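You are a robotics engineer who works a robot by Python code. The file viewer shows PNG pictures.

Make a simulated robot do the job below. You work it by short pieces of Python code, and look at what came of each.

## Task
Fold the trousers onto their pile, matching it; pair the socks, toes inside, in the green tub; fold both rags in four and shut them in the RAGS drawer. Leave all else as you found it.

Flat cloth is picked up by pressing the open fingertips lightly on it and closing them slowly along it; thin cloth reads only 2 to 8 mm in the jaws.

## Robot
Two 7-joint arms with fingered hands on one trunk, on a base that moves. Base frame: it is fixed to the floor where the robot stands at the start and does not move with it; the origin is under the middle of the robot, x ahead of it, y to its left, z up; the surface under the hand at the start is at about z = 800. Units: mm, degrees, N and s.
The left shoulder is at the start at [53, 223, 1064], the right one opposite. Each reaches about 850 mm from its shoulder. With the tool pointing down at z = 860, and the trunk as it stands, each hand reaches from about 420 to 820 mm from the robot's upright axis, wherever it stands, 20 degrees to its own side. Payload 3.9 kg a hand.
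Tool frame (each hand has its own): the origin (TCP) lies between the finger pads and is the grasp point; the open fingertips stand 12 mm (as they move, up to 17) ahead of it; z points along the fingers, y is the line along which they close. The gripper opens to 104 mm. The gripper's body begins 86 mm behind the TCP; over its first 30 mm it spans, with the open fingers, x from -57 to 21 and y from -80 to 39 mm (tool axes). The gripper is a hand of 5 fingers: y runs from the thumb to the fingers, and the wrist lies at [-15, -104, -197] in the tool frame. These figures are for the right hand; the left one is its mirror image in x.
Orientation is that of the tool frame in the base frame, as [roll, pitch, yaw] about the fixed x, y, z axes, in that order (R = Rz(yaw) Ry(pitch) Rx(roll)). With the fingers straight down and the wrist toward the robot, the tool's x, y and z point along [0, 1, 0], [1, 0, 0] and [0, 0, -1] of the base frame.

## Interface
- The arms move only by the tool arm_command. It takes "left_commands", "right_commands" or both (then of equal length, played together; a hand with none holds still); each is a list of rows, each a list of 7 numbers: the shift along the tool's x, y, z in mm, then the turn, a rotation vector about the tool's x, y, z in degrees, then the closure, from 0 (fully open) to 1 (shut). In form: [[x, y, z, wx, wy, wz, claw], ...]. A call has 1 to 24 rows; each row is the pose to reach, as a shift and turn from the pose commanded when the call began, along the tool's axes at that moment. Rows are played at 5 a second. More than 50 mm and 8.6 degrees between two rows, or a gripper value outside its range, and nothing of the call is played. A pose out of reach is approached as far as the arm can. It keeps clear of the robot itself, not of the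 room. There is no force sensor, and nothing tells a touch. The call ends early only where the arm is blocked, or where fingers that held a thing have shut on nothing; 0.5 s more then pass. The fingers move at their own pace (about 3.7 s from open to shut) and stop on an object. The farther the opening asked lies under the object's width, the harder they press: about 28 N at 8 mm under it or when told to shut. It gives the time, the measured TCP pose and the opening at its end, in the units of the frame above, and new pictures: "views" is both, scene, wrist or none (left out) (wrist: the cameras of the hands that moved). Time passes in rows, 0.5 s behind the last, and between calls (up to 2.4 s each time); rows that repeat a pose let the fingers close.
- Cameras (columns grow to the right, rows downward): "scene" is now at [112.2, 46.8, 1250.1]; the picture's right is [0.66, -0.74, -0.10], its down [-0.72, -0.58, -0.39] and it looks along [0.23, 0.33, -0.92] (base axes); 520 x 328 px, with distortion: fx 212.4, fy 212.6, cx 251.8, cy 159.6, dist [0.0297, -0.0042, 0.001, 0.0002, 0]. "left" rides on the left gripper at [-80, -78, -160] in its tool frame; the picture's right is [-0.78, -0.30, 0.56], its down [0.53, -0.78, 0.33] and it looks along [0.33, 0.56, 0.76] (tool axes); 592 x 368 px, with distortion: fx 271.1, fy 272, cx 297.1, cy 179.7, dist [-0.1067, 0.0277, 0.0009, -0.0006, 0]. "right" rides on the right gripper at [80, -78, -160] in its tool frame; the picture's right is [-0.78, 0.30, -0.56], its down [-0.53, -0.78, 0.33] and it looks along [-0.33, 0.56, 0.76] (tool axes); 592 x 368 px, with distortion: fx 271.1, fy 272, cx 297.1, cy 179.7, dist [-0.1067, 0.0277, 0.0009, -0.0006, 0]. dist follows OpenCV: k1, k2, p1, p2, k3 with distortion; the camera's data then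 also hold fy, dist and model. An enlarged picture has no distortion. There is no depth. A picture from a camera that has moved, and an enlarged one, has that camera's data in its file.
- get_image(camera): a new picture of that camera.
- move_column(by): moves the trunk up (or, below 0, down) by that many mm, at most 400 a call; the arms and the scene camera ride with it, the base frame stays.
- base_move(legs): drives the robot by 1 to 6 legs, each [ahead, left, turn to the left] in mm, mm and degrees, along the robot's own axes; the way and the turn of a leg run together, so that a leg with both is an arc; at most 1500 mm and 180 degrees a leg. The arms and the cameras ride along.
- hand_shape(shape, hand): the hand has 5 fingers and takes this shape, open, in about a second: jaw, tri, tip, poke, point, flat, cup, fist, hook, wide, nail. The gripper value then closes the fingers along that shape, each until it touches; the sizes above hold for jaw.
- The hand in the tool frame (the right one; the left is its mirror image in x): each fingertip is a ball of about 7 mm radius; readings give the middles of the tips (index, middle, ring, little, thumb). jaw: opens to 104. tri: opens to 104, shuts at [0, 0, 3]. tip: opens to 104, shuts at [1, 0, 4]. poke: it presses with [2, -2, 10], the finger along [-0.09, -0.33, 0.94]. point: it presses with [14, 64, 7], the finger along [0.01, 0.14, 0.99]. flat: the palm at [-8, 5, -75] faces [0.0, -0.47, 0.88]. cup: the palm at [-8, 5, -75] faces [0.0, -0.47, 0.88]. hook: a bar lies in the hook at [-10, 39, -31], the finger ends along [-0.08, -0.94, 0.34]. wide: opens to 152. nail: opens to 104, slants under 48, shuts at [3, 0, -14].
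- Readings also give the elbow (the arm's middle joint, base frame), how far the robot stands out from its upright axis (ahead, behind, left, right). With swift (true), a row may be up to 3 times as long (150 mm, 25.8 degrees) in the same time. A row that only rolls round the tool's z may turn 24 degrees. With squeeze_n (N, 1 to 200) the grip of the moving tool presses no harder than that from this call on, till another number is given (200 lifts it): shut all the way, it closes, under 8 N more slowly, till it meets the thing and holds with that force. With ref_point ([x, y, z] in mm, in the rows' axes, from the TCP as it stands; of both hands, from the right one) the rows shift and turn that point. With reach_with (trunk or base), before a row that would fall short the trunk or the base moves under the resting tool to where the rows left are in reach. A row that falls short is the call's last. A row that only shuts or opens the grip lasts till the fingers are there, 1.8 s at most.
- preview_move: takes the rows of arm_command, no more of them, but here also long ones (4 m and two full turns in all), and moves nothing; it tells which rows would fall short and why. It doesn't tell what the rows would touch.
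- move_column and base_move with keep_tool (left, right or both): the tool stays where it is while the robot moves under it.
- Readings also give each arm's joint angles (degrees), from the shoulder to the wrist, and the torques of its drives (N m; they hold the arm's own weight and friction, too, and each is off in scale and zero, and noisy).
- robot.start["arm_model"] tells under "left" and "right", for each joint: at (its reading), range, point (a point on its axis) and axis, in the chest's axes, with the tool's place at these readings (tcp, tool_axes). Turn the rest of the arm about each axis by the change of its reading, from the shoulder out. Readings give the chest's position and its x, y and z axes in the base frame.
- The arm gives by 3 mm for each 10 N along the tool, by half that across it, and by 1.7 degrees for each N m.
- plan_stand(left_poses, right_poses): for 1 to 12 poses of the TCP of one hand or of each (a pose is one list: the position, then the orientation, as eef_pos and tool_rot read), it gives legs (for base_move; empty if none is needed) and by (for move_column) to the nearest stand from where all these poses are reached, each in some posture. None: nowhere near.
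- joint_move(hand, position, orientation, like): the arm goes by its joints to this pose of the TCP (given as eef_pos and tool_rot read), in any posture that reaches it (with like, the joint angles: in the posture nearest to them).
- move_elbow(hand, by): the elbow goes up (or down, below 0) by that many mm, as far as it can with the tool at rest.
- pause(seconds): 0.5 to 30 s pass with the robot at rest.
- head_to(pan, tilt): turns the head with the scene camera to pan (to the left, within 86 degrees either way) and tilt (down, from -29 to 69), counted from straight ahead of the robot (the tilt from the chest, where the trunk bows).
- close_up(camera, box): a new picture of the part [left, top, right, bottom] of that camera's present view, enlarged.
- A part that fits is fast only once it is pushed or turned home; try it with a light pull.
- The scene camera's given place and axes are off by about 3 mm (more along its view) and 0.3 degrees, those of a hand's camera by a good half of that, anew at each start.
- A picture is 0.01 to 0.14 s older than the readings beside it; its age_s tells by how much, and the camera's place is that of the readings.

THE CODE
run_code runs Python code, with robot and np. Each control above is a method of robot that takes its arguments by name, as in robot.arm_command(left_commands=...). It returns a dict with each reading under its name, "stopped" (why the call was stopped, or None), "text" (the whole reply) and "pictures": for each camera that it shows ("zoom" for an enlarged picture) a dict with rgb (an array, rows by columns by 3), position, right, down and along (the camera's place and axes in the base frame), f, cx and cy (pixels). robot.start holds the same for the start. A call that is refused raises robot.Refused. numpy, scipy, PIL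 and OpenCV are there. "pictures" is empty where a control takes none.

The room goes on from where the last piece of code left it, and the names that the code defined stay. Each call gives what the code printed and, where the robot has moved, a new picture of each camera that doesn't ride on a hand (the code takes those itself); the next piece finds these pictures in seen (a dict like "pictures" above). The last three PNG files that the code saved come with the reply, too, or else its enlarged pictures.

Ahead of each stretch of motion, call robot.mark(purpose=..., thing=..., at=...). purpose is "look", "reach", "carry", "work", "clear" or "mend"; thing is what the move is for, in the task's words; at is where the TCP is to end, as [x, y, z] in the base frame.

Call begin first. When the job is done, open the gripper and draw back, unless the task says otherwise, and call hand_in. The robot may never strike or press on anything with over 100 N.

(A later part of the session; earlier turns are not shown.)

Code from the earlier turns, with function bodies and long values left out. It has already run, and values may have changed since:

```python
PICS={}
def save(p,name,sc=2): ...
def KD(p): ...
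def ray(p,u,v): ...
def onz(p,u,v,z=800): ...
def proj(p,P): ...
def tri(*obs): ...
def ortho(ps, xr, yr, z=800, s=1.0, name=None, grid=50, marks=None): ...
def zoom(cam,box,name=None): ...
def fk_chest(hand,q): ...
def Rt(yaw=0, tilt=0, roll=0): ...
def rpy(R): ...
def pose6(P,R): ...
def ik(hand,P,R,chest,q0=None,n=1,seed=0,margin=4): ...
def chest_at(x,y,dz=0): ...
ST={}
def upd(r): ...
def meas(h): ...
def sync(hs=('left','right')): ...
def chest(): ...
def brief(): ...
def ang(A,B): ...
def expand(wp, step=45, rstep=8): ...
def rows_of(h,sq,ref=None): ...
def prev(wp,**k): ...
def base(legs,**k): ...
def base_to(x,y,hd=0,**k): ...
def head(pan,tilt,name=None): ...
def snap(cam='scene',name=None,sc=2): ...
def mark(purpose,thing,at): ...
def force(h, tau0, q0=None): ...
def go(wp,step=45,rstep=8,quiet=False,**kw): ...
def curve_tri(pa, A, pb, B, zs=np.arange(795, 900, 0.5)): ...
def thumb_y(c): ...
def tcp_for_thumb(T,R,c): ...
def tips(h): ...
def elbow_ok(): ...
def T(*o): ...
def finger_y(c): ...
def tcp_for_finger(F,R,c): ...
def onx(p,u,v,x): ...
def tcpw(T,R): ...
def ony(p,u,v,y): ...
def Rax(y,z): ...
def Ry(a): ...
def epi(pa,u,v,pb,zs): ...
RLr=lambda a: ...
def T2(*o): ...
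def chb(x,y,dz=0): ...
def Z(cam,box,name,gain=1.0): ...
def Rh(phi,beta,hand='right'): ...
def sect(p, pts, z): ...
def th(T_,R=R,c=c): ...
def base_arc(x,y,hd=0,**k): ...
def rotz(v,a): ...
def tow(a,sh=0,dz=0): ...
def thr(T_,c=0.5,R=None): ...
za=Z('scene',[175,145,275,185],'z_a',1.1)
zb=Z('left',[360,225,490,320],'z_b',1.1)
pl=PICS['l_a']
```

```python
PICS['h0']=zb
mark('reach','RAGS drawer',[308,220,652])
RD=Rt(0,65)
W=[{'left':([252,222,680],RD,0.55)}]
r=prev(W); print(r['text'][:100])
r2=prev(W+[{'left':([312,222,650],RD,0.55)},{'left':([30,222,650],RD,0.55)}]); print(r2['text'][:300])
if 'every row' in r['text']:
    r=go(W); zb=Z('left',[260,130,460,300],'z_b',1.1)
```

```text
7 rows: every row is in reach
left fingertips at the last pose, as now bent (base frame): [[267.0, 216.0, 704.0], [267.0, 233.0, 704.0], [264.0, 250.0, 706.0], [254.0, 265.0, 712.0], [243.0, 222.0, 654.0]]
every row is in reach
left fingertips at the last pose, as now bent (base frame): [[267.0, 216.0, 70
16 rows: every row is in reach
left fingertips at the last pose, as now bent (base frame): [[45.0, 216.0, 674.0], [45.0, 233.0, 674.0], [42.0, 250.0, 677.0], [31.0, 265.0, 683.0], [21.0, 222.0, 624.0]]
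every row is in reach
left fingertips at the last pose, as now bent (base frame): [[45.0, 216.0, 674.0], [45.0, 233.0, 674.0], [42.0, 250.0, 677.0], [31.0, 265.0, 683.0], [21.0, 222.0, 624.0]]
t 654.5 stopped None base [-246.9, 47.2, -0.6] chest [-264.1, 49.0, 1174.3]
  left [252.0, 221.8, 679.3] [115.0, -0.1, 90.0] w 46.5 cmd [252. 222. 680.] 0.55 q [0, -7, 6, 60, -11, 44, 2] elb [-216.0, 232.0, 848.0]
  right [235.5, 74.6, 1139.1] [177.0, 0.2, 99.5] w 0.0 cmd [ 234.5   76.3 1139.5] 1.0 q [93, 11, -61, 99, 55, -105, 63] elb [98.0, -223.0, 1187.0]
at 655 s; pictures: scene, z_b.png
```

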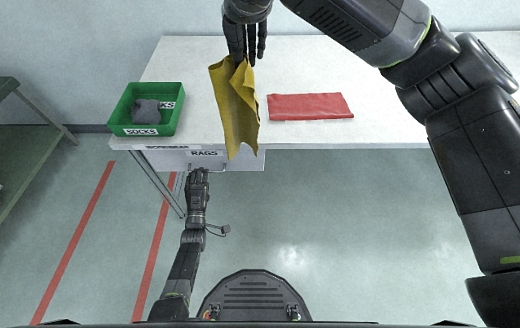

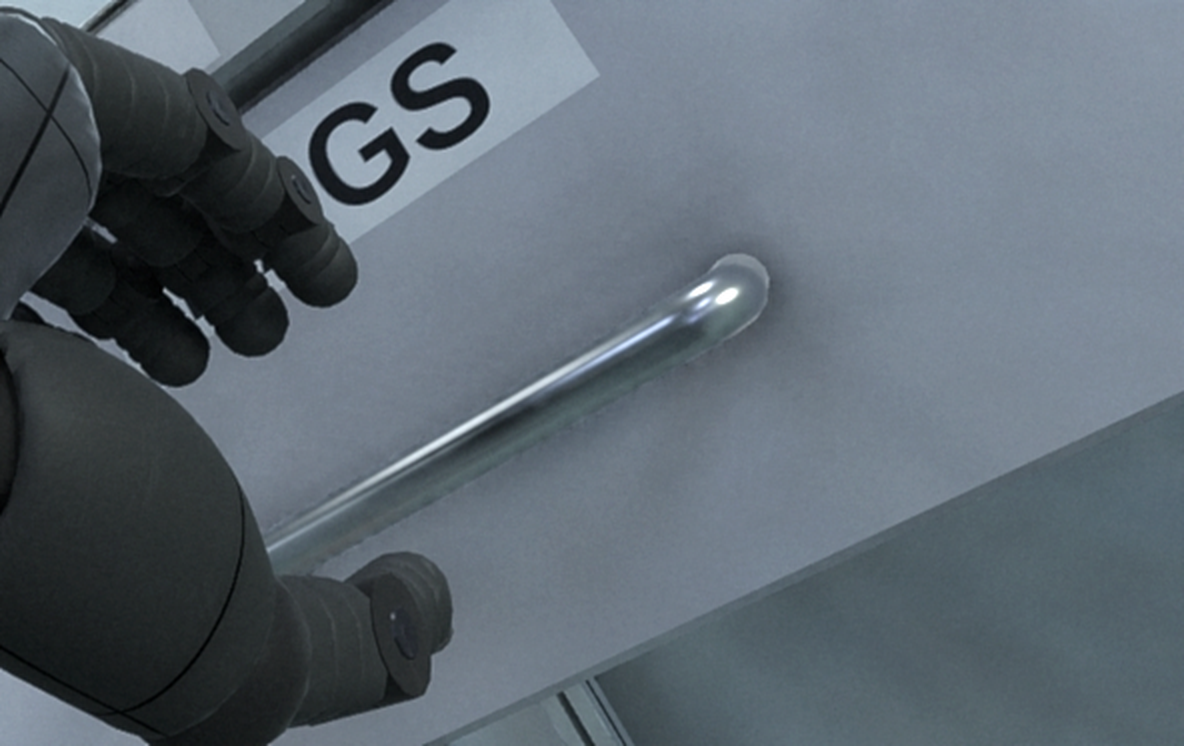

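```python
h0=PICS['h0']
for x in (290,295,300,305,310): print(onx(zb,500/2,437/2,x),onx(h0,620/2,425/2,x))
print('post R',T2((zb,738,283),(h0,803,150)))
print('label BR',T2((zb,600,74),(PICS['l_a'],880,437)))
```

```text
[290.  210.3 661.4] [290.  231.9 665. ]
[295.  211.9 661.1] [295.  231.3 660.8]
[300.  213.5 660.7] [300.  230.7 656.7]
[305.  215.1 660.4] [305.  230.1 652.5]
[310.  216.7 660.1] [310.  229.5 648.3]
post R (array([329.9, 159.8, 662.3]), [0.3, 0.3])
label BR (array([331.2, 159.3, 716.2]), [0.6, 0.6])
at 655 s; pictures: none, as the robot has not moved
```

```python
PH=np.array([301.5,220,658])
r=go([{'left':([280,220,668],RD,0.62),'n':2},{'left':(PH,RD,0.66),'n':2},{'left':(PH,RD,1.0),'n':8}],squeeze_n=30); print(tips('left'))
zb=Z('left',[260,130,460,300],'z_b',1.1)
TD=np.array(ST['left_joint torques'])
```

```text
t 659.8 stopped None base [-246.9, 47.3, -0.6] chest [-262.2, 49.6, 1174.3]
  left [301.6, 221.0, 655.0] [115.1, -0.3, 90.0] w 5.2 cmd [301.5 220.  658. ] 1.0 q [14, -3, 0, 38, 1, 52, -4] elb [-140.0, 252.0, 857.0]
  right [236.3, 75.4, 1138.9] [177.1, 0.2, 99.5] w 0.0 cmd [ 234.5   76.3 1139.5] 1.0 q [93, 11, -61, 99, 55, -105, 63] elb [98.0, -223.0, 1187.0]
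[[306.  213.5 658.7]
 [304.1 232.  658.4]
 [304.2 248.9 660.4]
 [296.6 264.  672.3]
 [300.3 219.8 652.6]]
at 660 s; pictures: scene, z_b.png
```

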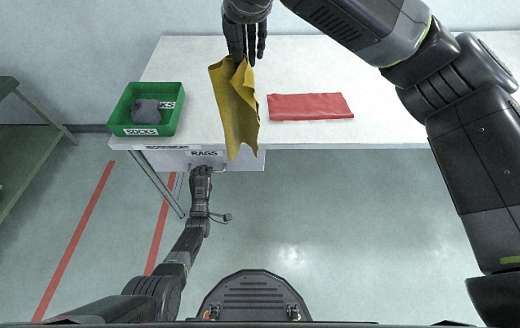

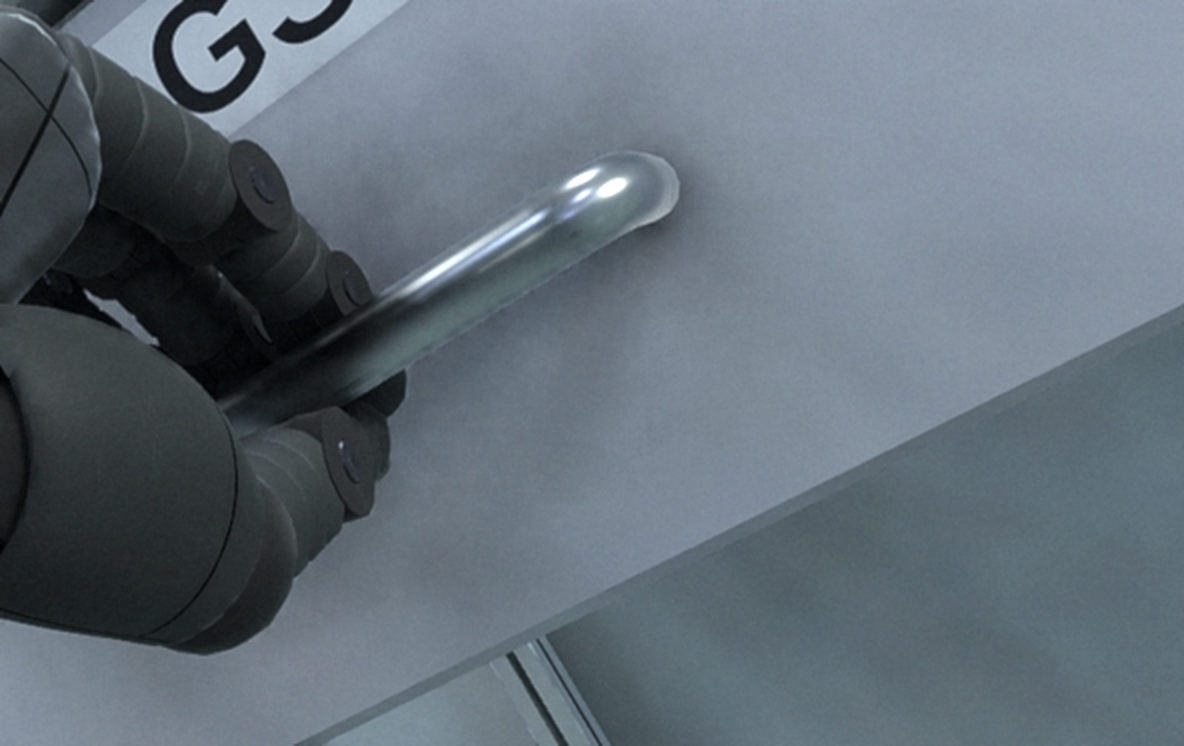

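```python
mark('work','RAGS drawer',[20,221,656])
r=go([{'left':([241,221,656],RD,1.0),'n':5}]); print(tips('left'))
za=Z('scene',[130,130,300,220],'z_a',1.1)
```

```text
t 661.2 stopped None base [-246.9, 47.2, -0.6] chest [-263.3, 49.2, 1174.4]
  left [242.0, 220.3, 654.9] [115.0, -0.4, 89.8] w 3.5 cmd [241. 221. 656.] 1.0 q [2, -1, -5, 53, 6, 50, -7] elb [-207.0, 262.0, 846.0]
  right [235.6, 75.0, 1139.1] [177.1, 0.2, 99.5] w 0.0 cmd [ 234.5   76.3 1139.5] 1.0 q [93, 11, -61, 99, 55, -105, 63] elb [97.0, -223.0, 1187.0]
[[245.8 218.5 660.2]
 [244.1 230.9 657.8]
 [243.4 247.6 658.8]
 [237.1 263.3 672.2]
 [241.  220.  651.7]]
at 662 s; pictures: scene, z_a.png
```

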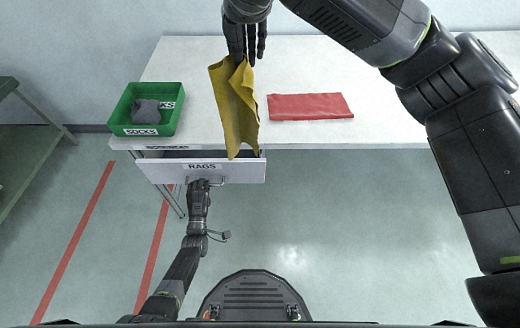

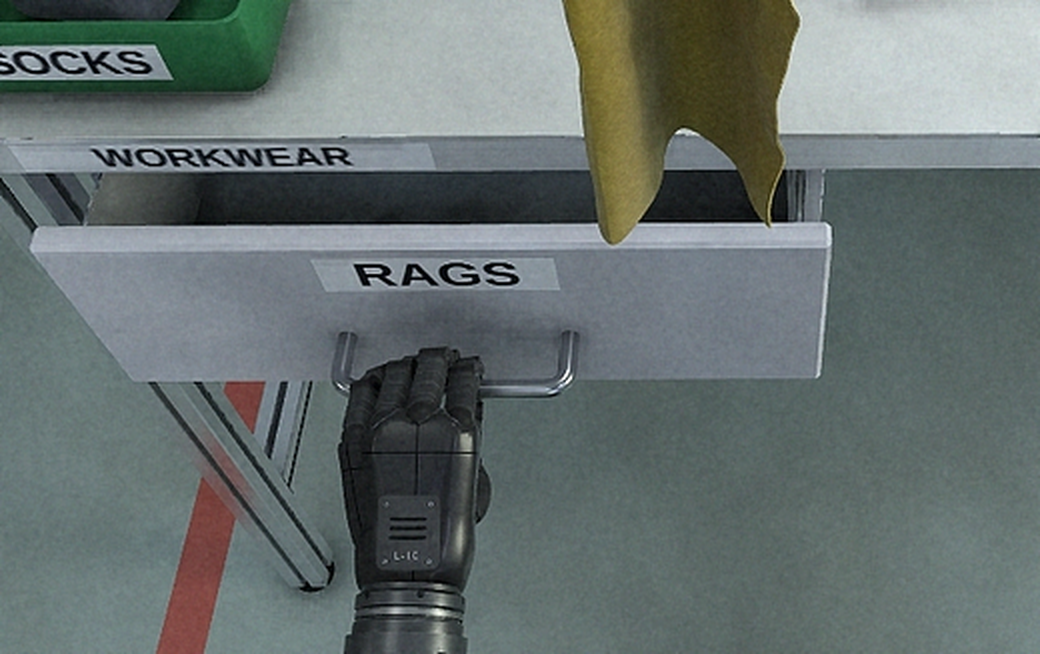

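```python
r=go([{'left':([91,221,656],RD,1.0),'n':7}]); print(tips('left'))
za=Z('scene',[110,130,300,240],'z_a',1.4)
```

```text
t 665.0 stopped None base [-246.9, 47.2, -0.6] chest [-264.6, 49.2, 1174.4]
  left [92.3, 221.1, 654.6] [114.9, -0.5, 89.8] w 3.1 cmd [ 91. 221. 656.] 1.0 q [-21, -1, -6, 70, 5, 56, -7] elb [-336.0, 267.0, 865.0]
  right [234.9, 75.1, 1139.3] [177.0, 0.2, 99.5] w 0.0 cmd [ 234.5   76.3 1139.5] 1.0 q [93, 11, -61, 99, 55, -105, 63] elb [98.0, -223.0, 1187.0]
[[ 96.1 219.3 659.9]
 [ 94.4 231.7 657.5]
 [ 94.1 249.4 659.6]
 [ 87.3 264.1 672. ]
 [ 92.3 220.7 653.3]]
at 666 s; pictures: scene, z_a.png
```

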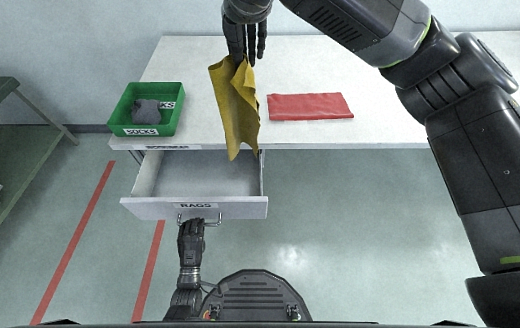

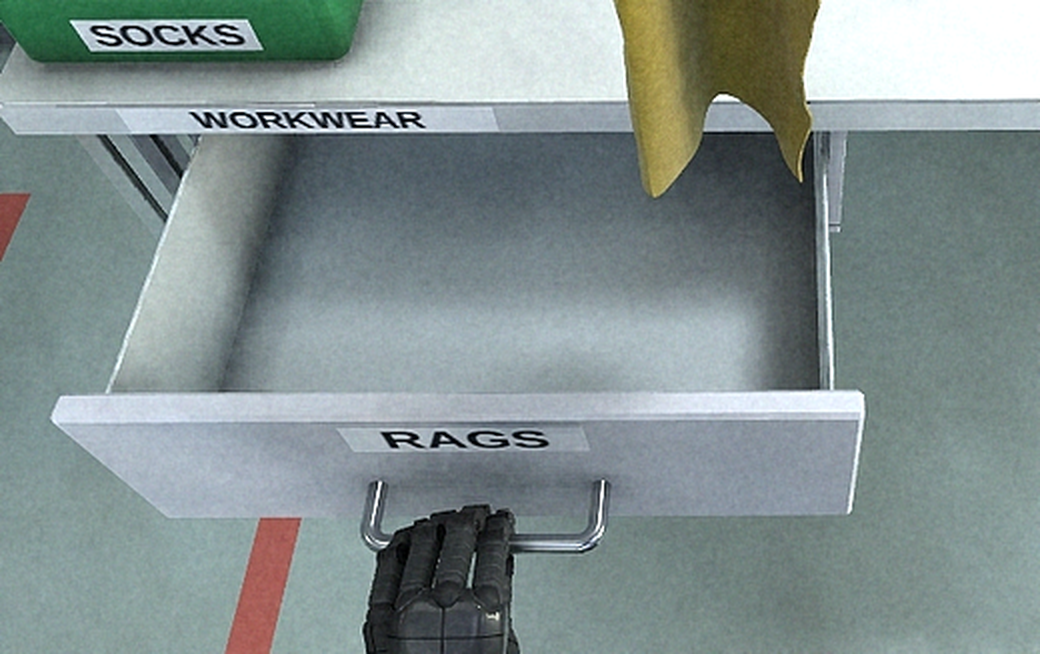

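```python
for x in (61,):
    r=go([{'left':([x,221,656],RD,1.0),'n':3}],quiet=True); print(meas('left')[0])
za=Z('scene',[110,130,300,240],'z_a',1.4)
print([onz(za,u/2,v/2,612) for u,v in [(300,136),(220,390),(815,136),(815,390)]],[onz(za,u/2,v/2,745) for u,v in [(200,136),(817,136)]])
```

```text
[ 61.5 221.3 654.6]
[array([444.6, 436.9, 612. ]), array([213.9, 441. , 612. ]), array([441.9,  10.4, 612. ]), array([211.2,  16.7, 612. ])] [array([339.4, 437.6, 745. ]), array([336.8,  15.7, 745. ])]
at 668 s; pictures: scene, z_a.png
```

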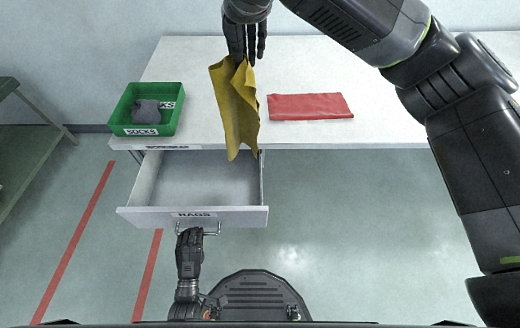

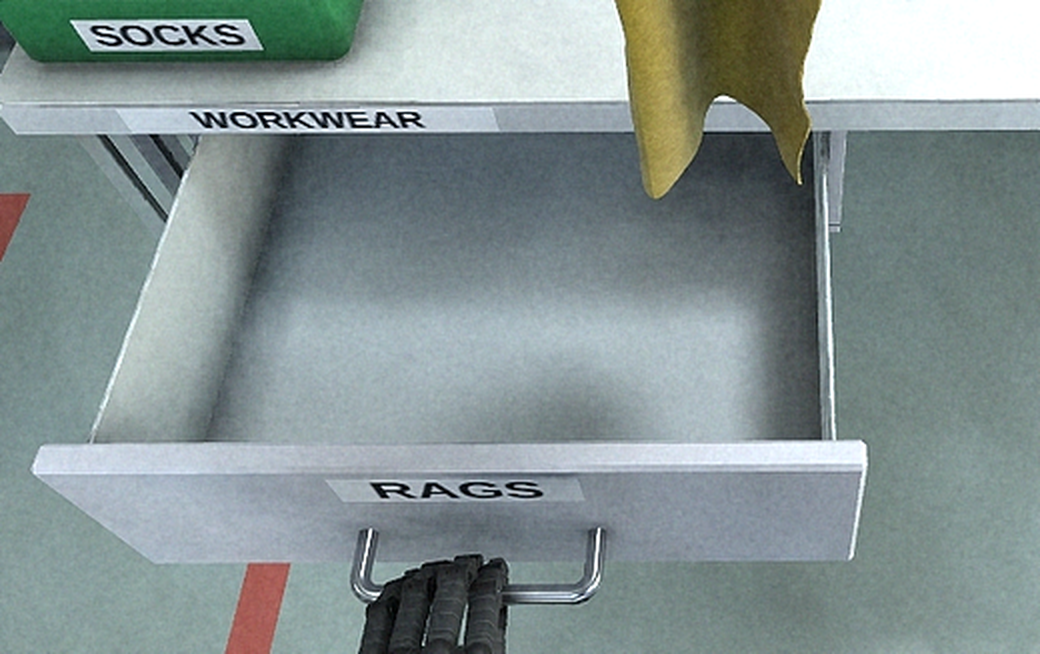

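```python
r=prev([{'left':([-25,221,656],RD,1.0),'n':6}]); print(r['text'][:200])
ok='every row' in r['text']
for x in (31,1):
    r=go([{'left':([x,221,656],RD,1.0),'n':3}],quiet=True); m=meas('left')[0]; print(m, ST['left_width'])
    if m[0]-x>3.5 or r['stopped']: break
za=Z('scene',[100,130,300,250],'z_a',1.5)
```

```text
6 rows: every row is in reach
left fingertips at the last pose, as now bent (base frame): [[-21.0, 219.0, 661.0], [-23.0, 232.0, 659.0], [-22.0, 249.0, 660.0], [-31.0, 264.0, 673.0], [-26.0, 220.0, 654.0]]
every row is in reach
left fingertips at the last pose, as now bent (base frame): [[-21.0, 219.0, 661.0], [-23.0, 232.0, 659.0], [-22.0, 249.0, 660.0], [-31.0, 264.0, 673.0], [-26.0, 220.0, 654.0]]
[ 32.  221.4 654.6] 3.1
Traceback (most recent call last):
  File "code213", line 6, in <module>
    if m[0]-x>3.5 or r['stopped']: break
                     ~^^^^^^^^^^^
TypeError: 'bool' object is not subscriptable
at 669 s; pictures: scene
```

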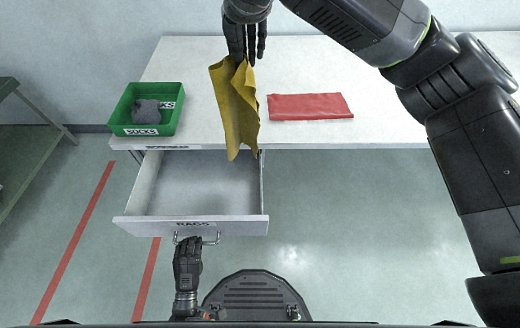

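```python
mark('clear','RAGS drawer',[-10,400,880])
W=[{'left':([31,221,658],RD,0.6),'n':7},{'left':([-12,228,680],RD,0.6),'n':2},{'left':([-15,300,780],Rt(-15,55),0.6)},{'left':([20,400,880],Rt(-30,40),0.6)}]
r=prev(W); print(r['text'][:100])
if 'every row' in r['text']:
    go(W)
```

```text
16 rows: every row is in reach
left fingertips at the last pose, as now bent (base frame): [[24.0, 396.0, 883.0], [28.0, 408.0, 882.0], [38.0, 422.0, 883.0], [44.0, 436.0, 898.0], [18.0, 400.0, 879.0]]
every row is in reach
left fingertips at the last pose, as now bent (base frame): [[24.0, 396.0, 883
t 674.5 stopped None base [-246.9, 47.2, -0.6] chest [-265.2, 51.2, 1174.8]
  left [19.7, 401.8, 879.8] [140.0, 0.1, 60.0] w 39.9 cmd [ 20. 400. 880.] 0.6 q [-66, 42, 38, 124, -29, 29, 75] elb [-435.0, 501.0, 1073.0]
  right [234.4, 76.2, 1139.7] [177.0, 0.3, 99.5] w 0.0 cmd [ 234.5   76.3 1139.5] 1.0 q [93, 11, -61, 99, 55, -105, 63] elb [97.0, -224.0, 1187.0]
at 675 s; pictures: scene
```

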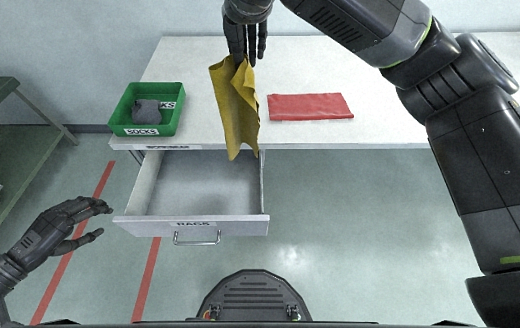

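```python
mark('carry','yellow rag',[195,395,915])
r=base_arc(-172,200,0)
W=[{'right':([200,330,1060],Rt(60,5),1.0)},{'right':([195,385,930],Rt(90,8),1.0)}]
r=prev(W); print(r['text'][:300])
```

```text
t 677.5 stopped None base [-175.4, 204.2, 0.0] chest [-191.4, 202.6, 1174.8]
  left [89.1, 556.0, 879.9] [139.9, 0.2, 60.8] w 39.9 cmd [ 89.1 556.  879.9] 0.6 q [-66, 42, 38, 125, -29, 29, 75] elb [-366.0, 651.0, 1072.0]
  right [307.9, 233.3, 1139.9] [177.0, 0.2, 100.2] w 0.0 cmd [ 307.9  233.3 1139.9] 1.0 q [93, 11, -61, 99, 55, -105, 63] elb [175.0, -68.0, 1187.0]
11 rows: every row is in reach
right fingertips at the last pose, as now bent (base frame): [[189.0, 391.0, 926.0], [207.0, 388.0, 925.0], [222.0, 385.0, 930.0], [238.0, 386.0, 942.0], [195.0, 380.0, 925.0]]
every row is in reach
right fingertips at the last pose, as now bent (base frame): [[189.0, 391.0, 926.0], [207.0, 388.0, 925.0], [222.0, 385.0, 930.0], [238.0, 386.0, 942.0], [195.0, 380.0, 925.0]]
at 678 s; pictures: scene
```

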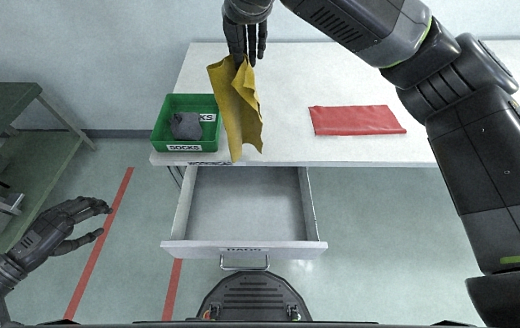

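```python
W=[{'right':([205,310,1110],Rt(55,4),1.0)},{'right':([195,375,1010],Rt(88,6),1.0)},{'right':([195,392,925],Rt(90,8),1.0)}]
r=prev(W,step=30,rstep=7); print(r['text'][:60])
if 'every row' in r['text']:
    go(W,step=30,rstep=7)
    za=Z('scene',[130,120,340,260],'z_a',1.4); pr=snap('right','r_a')
```

```text
15 rows: every row is in reach
right fingertips at the last pose, as now bent (base frame): [[189.0, 398.0, 921.0], [207.0, 395.0, 920.0], [222.0, 392.0, 925.0], [238.0, 393.0, 937.0], [195.0, 387.0, 920.0]]
every row is in reach
right fingertips at the last pose, as 
t 685.3 stopped None base [-175.4, 204.1, 0.0] chest [-191.5, 203.5, 1174.3]
  left [88.9, 556.3, 879.6] [139.9, 0.2, 60.8] w 39.9 cmd [ 89.1 556.  879.9] 0.6 q [-66, 42, 38, 125, -29, 29, 75] elb [-366.0, 651.0, 1072.0]
  right [194.5, 392.6, 925.0] [172.1, 0.1, 180.0] w 0.0 cmd [195. 392. 925.] 1.0 q [67, 5, -73, 93, 71, -61, -10] elb [148.0, -28.0, 1037.0]
at 687 s; pictures: scene, z_a.png, r_a.png
```

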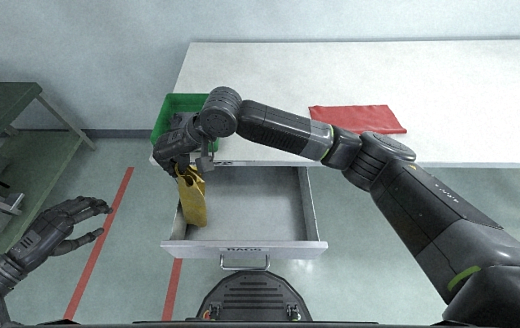

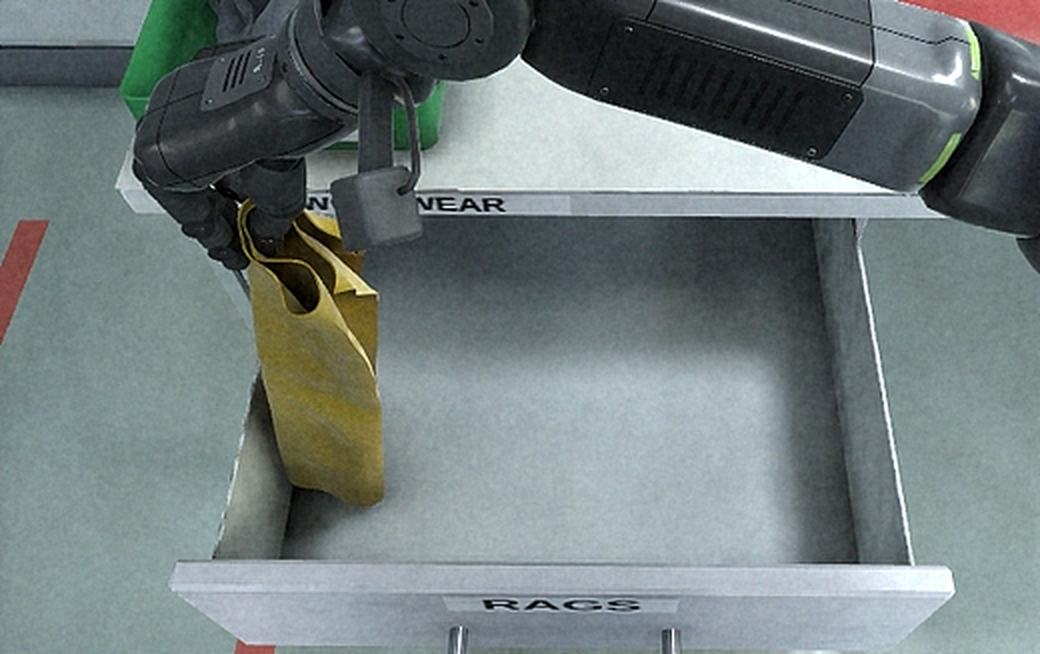

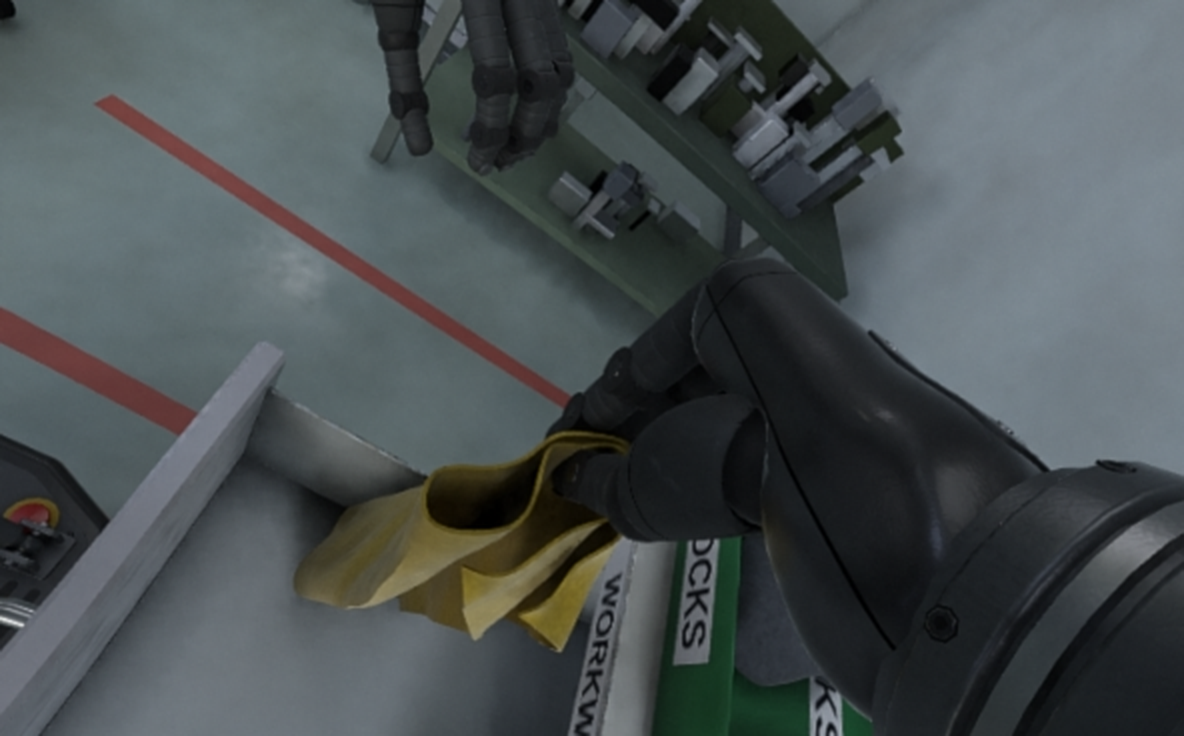

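```python
mark('work','yellow rag',[195,140,775])
W=[{'right':([195,345,885],Rt(90,10),1.0)},{'right':([195,255,820],Rt(90,12),1.0)},{'right':([195,150,775],Rt(90,12),1.0)}]
r=prev(W,step=25); print(r['text'][:60])
if 'every row' in r['text']:
    go(W,step=25)
    za=Z('scene',[160,140,340,260],'z_a',1.4); pr=snap('right','r_a')
```

```text
13 rows: every row is in reach
right fingertips at the last pose, as now bent (base frame): [[188.0, 156.0, 771.0], [207.0, 153.0, 771.0], [222.0, 150.0, 775.0], [238.0, 150.0, 787.0], [196.0, 146.0, 771.0]]
every row is in reach
right fingertips at the last pose, as 
t 689.8 stopped None base [-175.4, 204.1, 0.0] chest [-191.9, 202.0, 1174.7]
  left [88.7, 556.2, 879.8] [139.9, 0.2, 60.8] w 39.9 cmd [ 89.1 556.  879.9] 0.6 q [-66, 42, 38, 124, -29, 29, 75] elb [-366.0, 650.0, 1072.0]
  right [194.7, 149.8, 775.1] [168.2, -0.3, -179.7] w 0.0 cmd [195. 150. 775.] 1.0 q [45, 43, -69, 102, 91, -47, -52] elb [28.0, -230.0, 992.0]
at 690 s; pictures: scene, z_a.png, r_a.png
```

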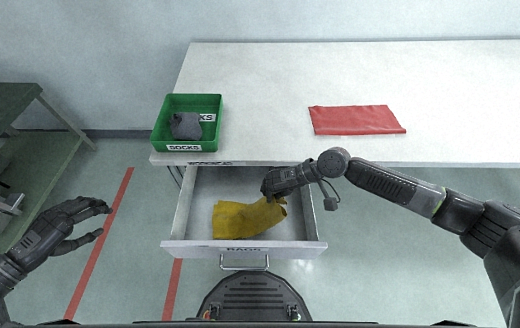

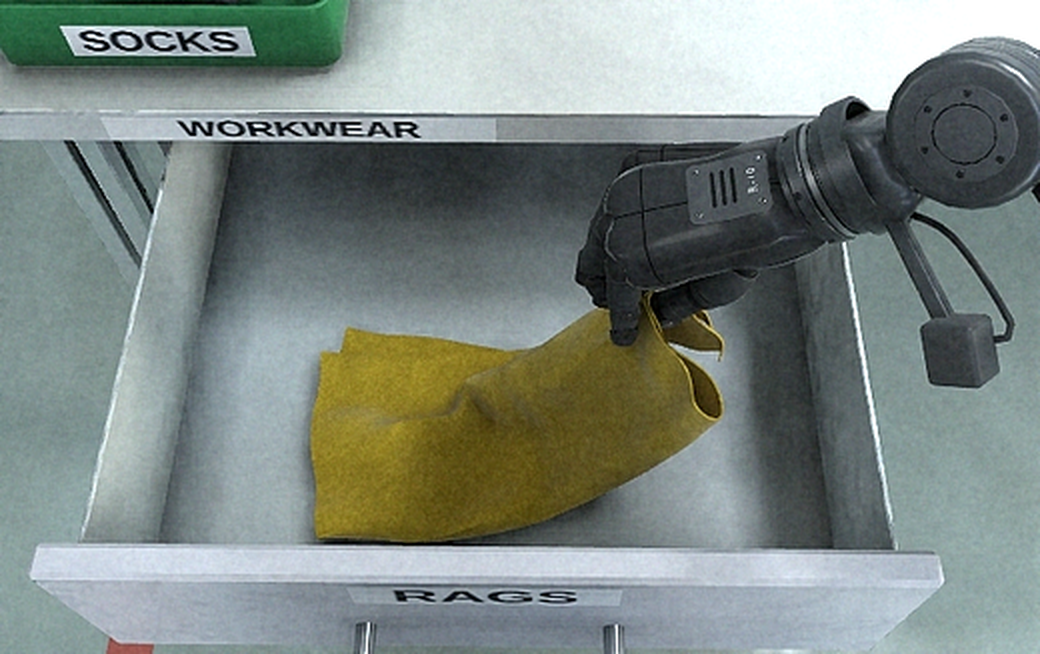

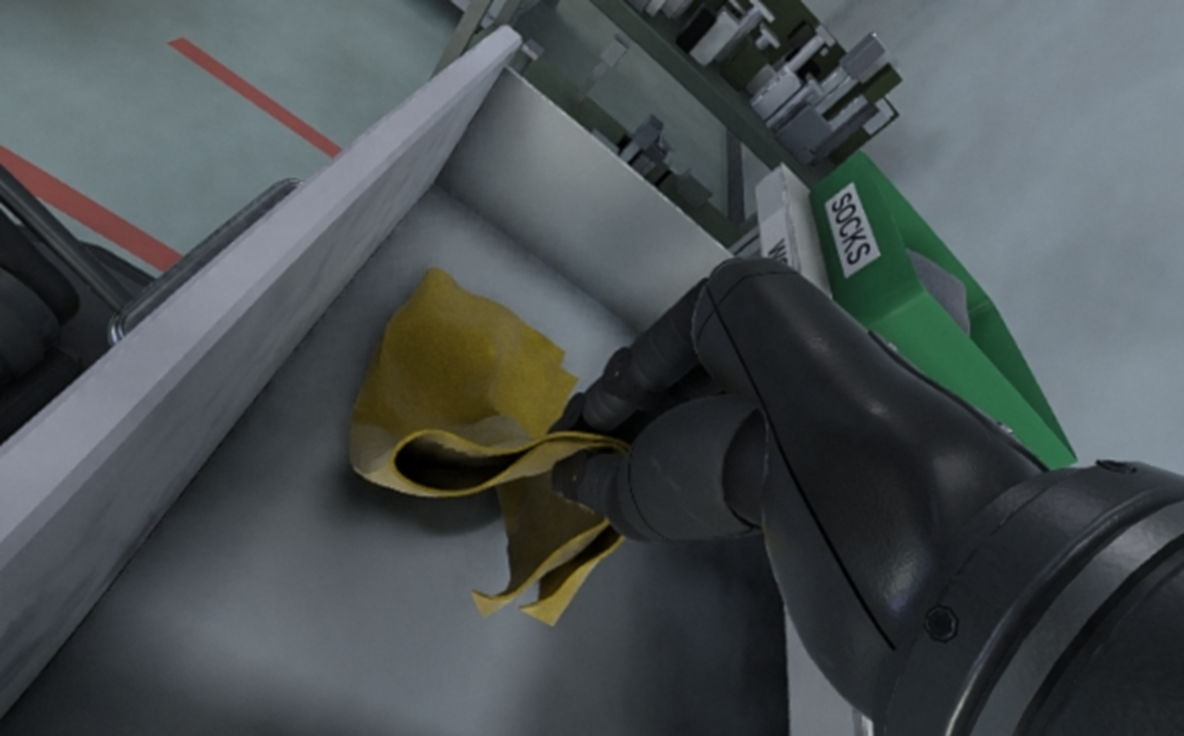

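```python
W=[{'right':([195,62,748],Rt(90,6),1.0)}]
r=prev(W,step=25); print(r['text'][:60])
if 'every row' in r['text']:
    go(W,step=25)
    za=Z('scene',[190,150,350,260],'z_a',1.4); pr=snap('right','r_a')
```

```text
4 rows: every row is in reach
right fingertips at the last pose, as now bent (base frame): [[188.0, 68.0, 744.0], [207.0, 65.0, 743.0], [222.0, 62.0, 748.0], [238.0, 63.0, 760.0], [196.0, 58.0, 745.0]]
every row is in reach
right fingertips at the last pose, as 
t 691.6 stopped None base [-175.4, 204.1, 0.0] chest [-192.0, 201.6, 1174.7]
  left [88.8, 555.9, 879.8] [139.9, 0.2, 60.8] w 39.9 cmd [ 89.1 556.  879.9] 0.6 q [-66, 42, 38, 124, -29, 29, 75] elb [-366.0, 651.0, 1072.0]
  right [195.2, 61.9, 747.9] [173.9, 0.1, 180.0] w 0.0 cmd [195.  62. 748.] 1.0 q [42, 51, -68, 100, 95, -50, -61] elb [-2.0, -265.0, 1010.0]
at 692 s; pictures: scene, z_a.png, r_a.png
```

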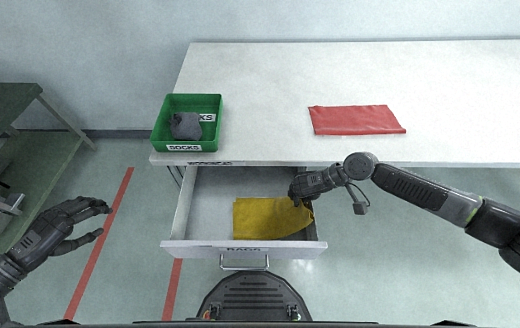

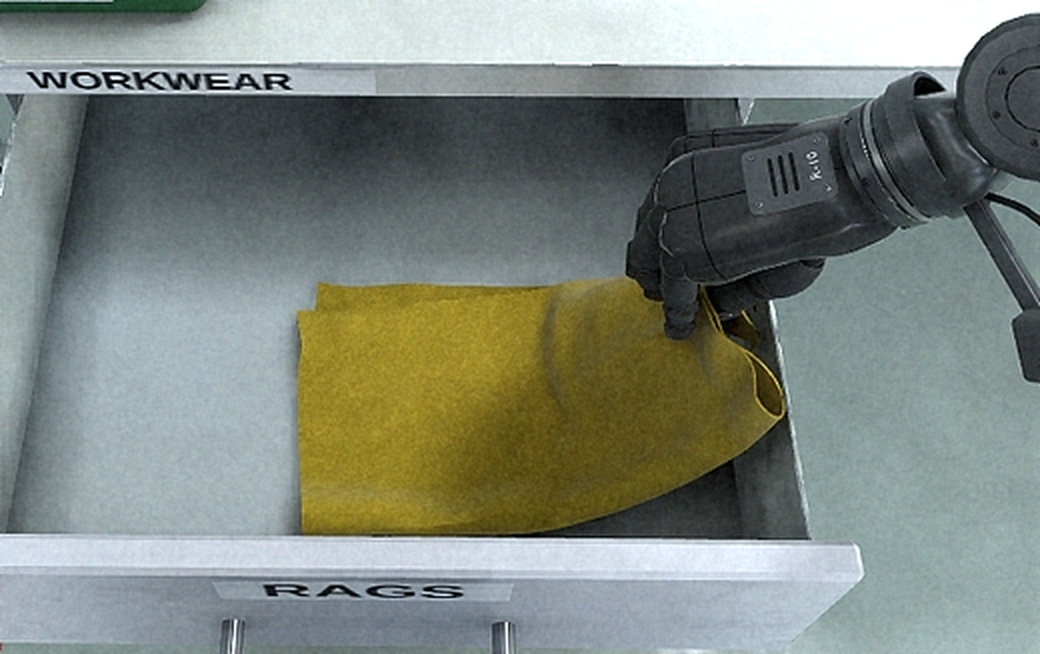

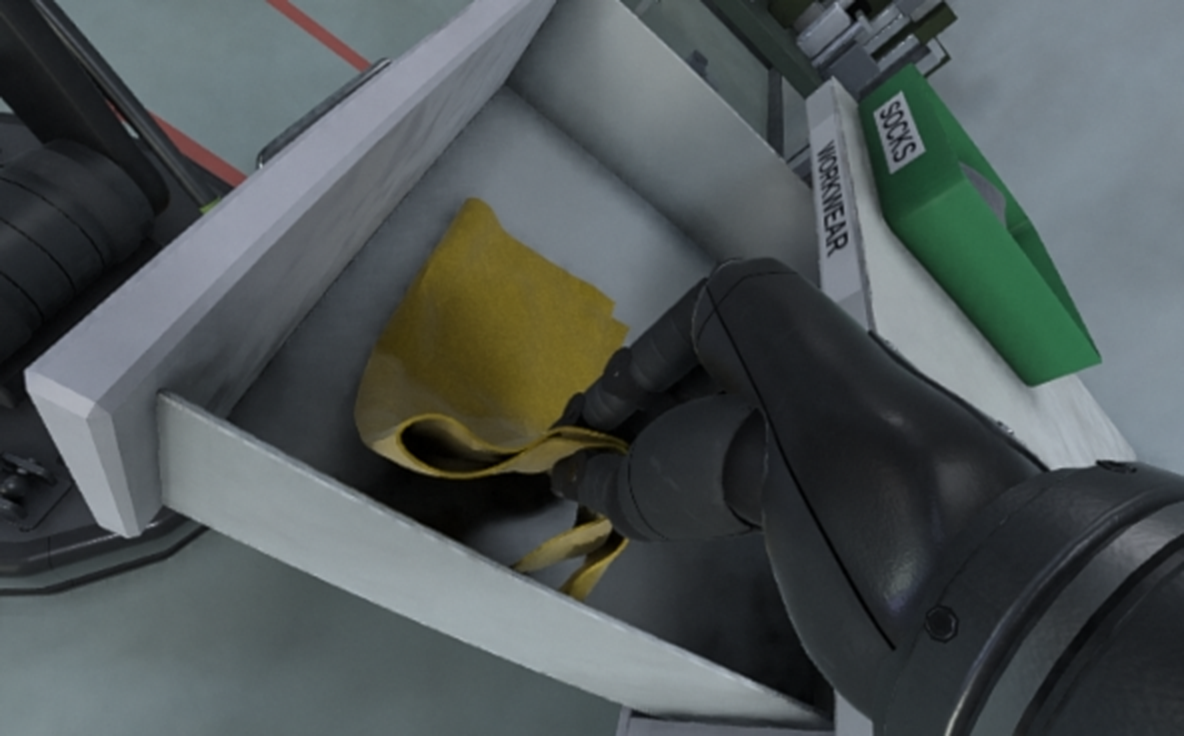

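```python
pr=PICS['r_a']
print(T2((za,298,310),(pr,614,303)),T2((za,319,283),(pr,629,328)))
for z in (610,620,630):
    print(z,[onz(pr,u/2,v/2,z) for u,v in [(614,303),(629,328),(470,200),(420,275),(505,85)]],[onz(za,u/2,v/2,z) for u,v in [(298,310),(319,283),(540,288)]])
print('wall top',onx(pr,510/2,0,78), ony(pr,163/2,392/2,15), onx(pr,163/2,392/2,78), onx(pr,505/2,85/2,78),onx(pr,228/2,418/2,78))
```

```text
(array([249.7, 275.7, 628.2]), [3.4, 3.4]) (array([269.1, 263.6, 627.3]), [3.1, 3.1])
610 [array([254.8, 294.9, 610. ]), array([275.2, 281.1, 610. ]), array([112.7, 290.9, 610. ]), array([114.1, 203. , 610. ]), array([ 77.3, 450.6, 610. ])] [array([261.8, 277.6, 610. ]), array([281. , 264.9, 610. ]), array([278.2, 119.9, 610. ])]
620 [array([249.9, 283.5, 620. ]), array([269.6, 270.2, 620. ]), array([112.8, 279.7, 620. ]), array([114.1, 194.8, 620. ]), array([ 78.5, 433.9, 620. ])] [array([257.2, 276.6, 620. ]), array([276.2, 264.1, 620. ]), array([273.4, 121. , 620. ])]
630 [array([245.1, 272.2, 630. ]), array([264. , 259.4, 630. ]), array([112.9, 268.5, 630. ]), array([114.2, 186.7, 630. ]), array([ 79.8, 417.1, 630. ])] [array([252.6, 275.6, 630. ]), array([271.3, 263.2, 630. ]), array([268.6, 122.1, 630. ])]
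wall top [ 78.  214.7 785.3] [ 79.4  15.  749. ] [ 78.   16.9 742.8] [ 78.  441.  615.8] [ 78.   59.4 620.5]
at 692 s; pictures: none, as the robot has not moved
```

```python
mark('work','yellow rag',[190,241,645])
W=[{'right':([194,120,748],Rt(90,-4),1.0)},{'right':([192,190,712],Rt(90,-16),1.0)},{'right':([190,230,665],Rt(90,-25),1.0)}]
r=prev(W,step=25); print(r['text'][:60])
if 'every row' in r['text']:
    go(W,step=25)
    za=Z('scene',[190,150,350,260],'z_a',1.4); pr=snap('right','r_a')
```

```text
10 rows: every row is in reach
right fingertips at the last pose, as now bent (base frame): [[183.0, 233.0, 658.0], [202.0, 230.0, 660.0], [217.0, 230.0, 665.0], [233.0, 237.0, 675.0], [191.0, 224.0, 665.0]]
every row is in reach
right fingertips at the last pose, as 
t 694.4 stopped None base [-175.4, 204.1, 0.0] chest [-191.7, 203.4, 1174.3]
  left [88.9, 556.4, 879.7] [139.9, 0.2, 60.8] w 39.9 cmd [ 89.1 556.  879.9] 0.6 q [-66, 42, 38, 125, -29, 29, 75] elb [-366.0, 651.0, 1072.0]
  right [189.9, 230.3, 664.8] [-155.0, -0.2, 179.8] w 0.0 cmd [190. 230. 665.] 1.0 q [51, 10, -87, 78, 55, -67, -20] elb [98.0, -56.0, 960.0]
at 695 s; pictures: scene, z_a.png, r_a.png
```

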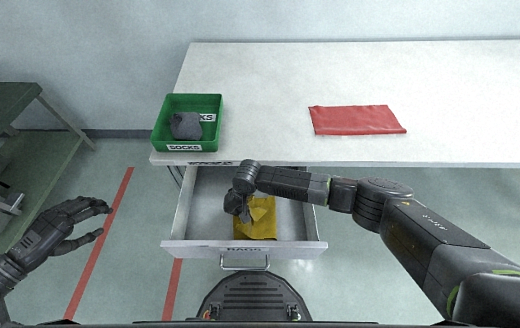

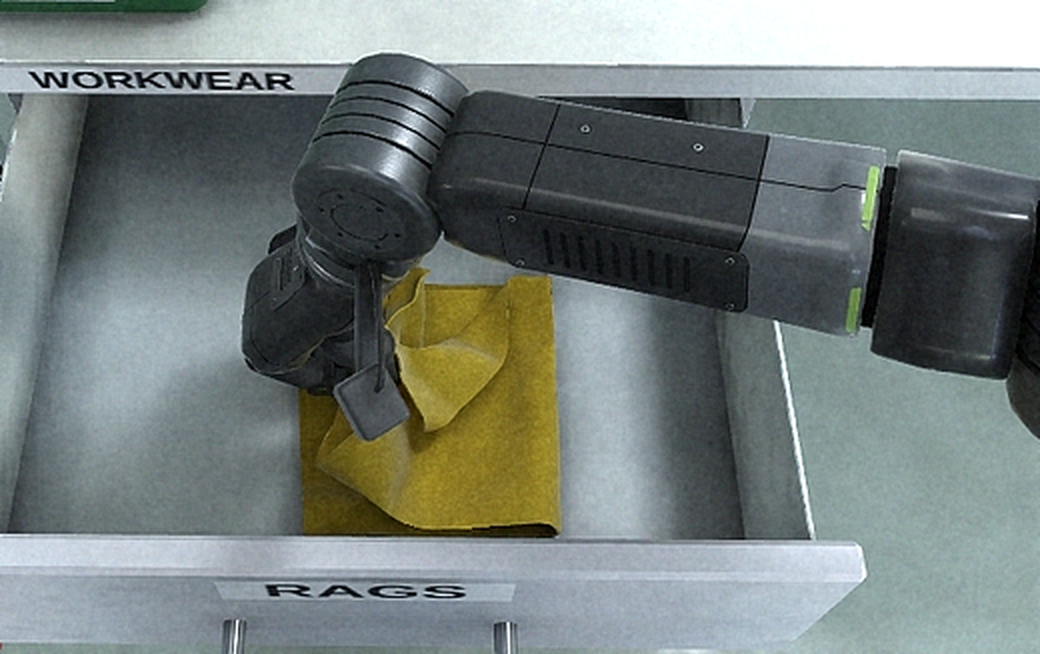

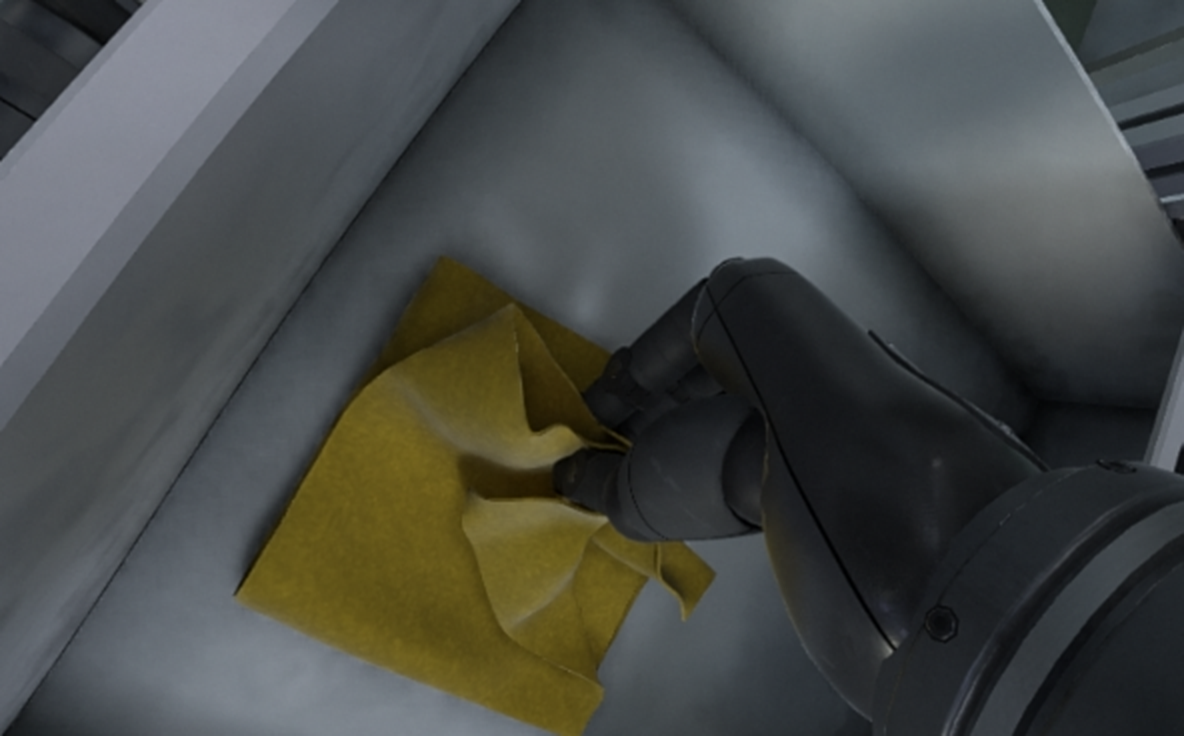

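```python
pr=PICS['r_a']
print('end',[onz(pr,u/2,v/2,624) for u,v in [(442,257),(610,355),(715,575)]],'fold',[onz(pr,u/2,v/2,632) for u,v in [(236,597),(580,736)]])
print('roll corner',T2((za,315,466),(pr,513,303)))
print('flap tip',T2((za,430,432),(pr,465,523)))
print('inner tip',T2((za,430,270),(pr,685,620)))
zb=Z('right',[200,130,390,368],'z_b',1.9); zc=Z('scene',[228,188,285,243],'z_c',1.7)
```

```text
end [array([112.4, 269.4, 624. ]), array([194.3, 275.9, 624. ]), array([302. , 215.2, 624. ])] fold [array([116.5, 126.6, 632. ]), array([271.1, 124.8, 632. ])]
roll corner (array([134.6, 256.6, 690.6]), [0.6, 0.6])
flap tip (array([161.8, 193.7, 669.6]), [1.2, 1.2])
inner tip (array([265.6, 194.7, 661.5]), [1.2, 1.2])
at 695 s; pictures: z_b.png, z_c.png
```

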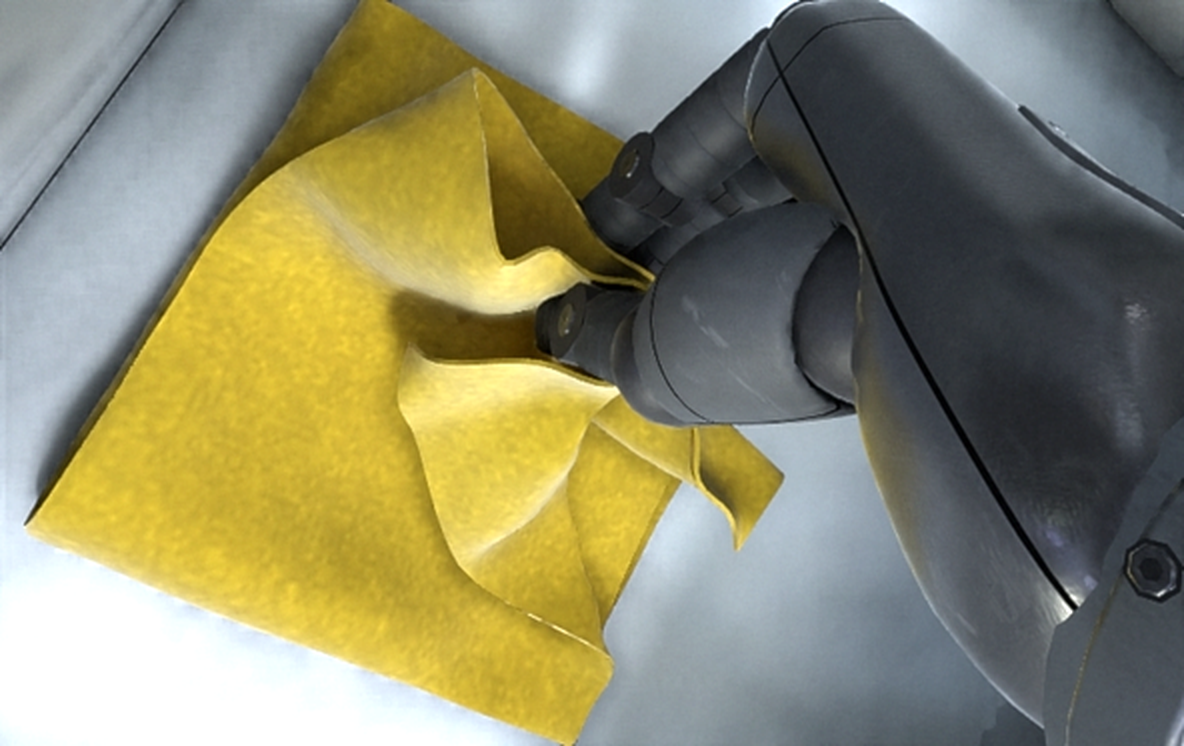

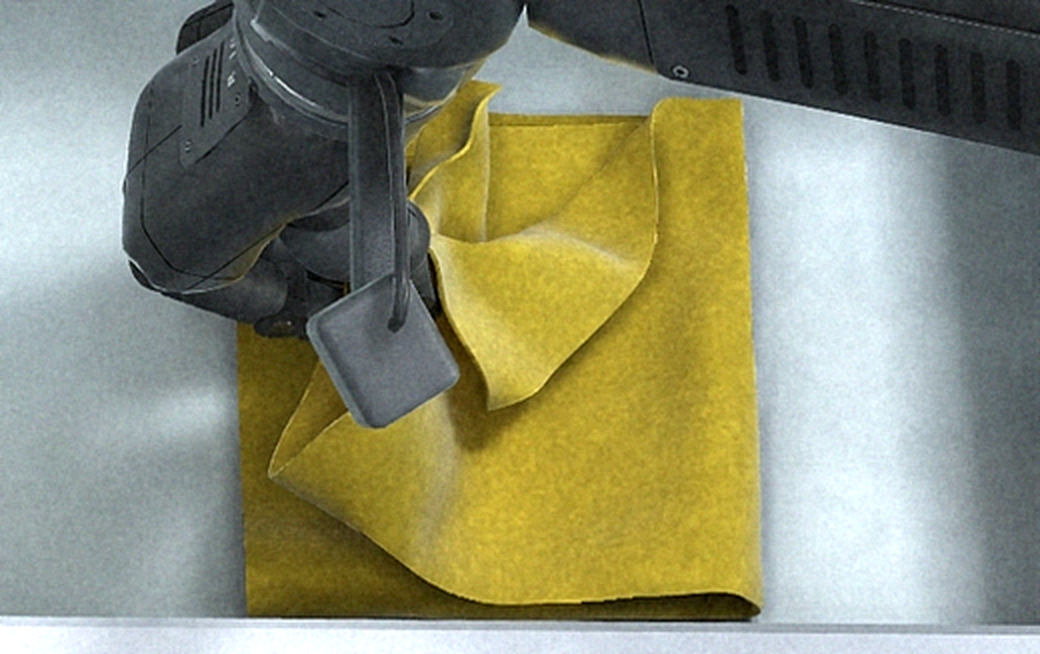

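```python
def thR(T_,c,R): return (tcp_for_thumb(np.array(T_,float),R,c),R,c)
W=[{'right':thR([190,224,643],1.0,Rt(90,-18)),'n':2},{'right':thR([190,222,642],0.7,Rt(90,-4)),'n':6},{'right':thR([190,220,642],0.5,Rt(90,14)),'n':5}]
r=prev(W); print(r['text'][:60])
if 'every row' in r['text']:
    go(W); print(tips('right'))
    zb=Z('right',[170,110,410,368],'z_b',1.9); zc=Z('scene',[222,180,292,243],'z_c',1.7)
```

```text
13 rows: every row is in reach
right fingertips at the last pose, as now bent (base frame): [[183.0, 259.0, 650.0], [202.0, 257.0, 649.0], [217.0, 252.0, 653.0], [233.0, 251.0, 665.0], [191.0, 248.0, 649.0]]
every row is in reach
right fingertips at the last pose, as 
t 698.1 stopped None base [-175.4, 204.1, 0.0] chest [-192.0, 202.6, 1174.8]
  left [88.8, 556.4, 879.7] [139.9, 0.2, 60.8] w 39.9 cmd [ 89.1 556.  879.9] 0.6 q [-66, 42, 38, 124, -29, 29, 75] elb [-366.0, 651.0, 1072.0]
  right [190.3, 252.4, 653.0] [165.9, 0.0, -180.0] w 50.0 cmd [190.  252.3 653.1] 0.5 q [37, 22, -73, 77, 88, -38, -64] elb [33.0, -124.0, 921.0]
[[184.5 285.5 657.2]
 [201.8 285.3 657.5]
 [218.  285.3 660.7]
 [232.7 284.4 673.8]
 [190.4 220.8 642.7]]
at 698 s; pictures: scene, z_b.png, z_c.png
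```

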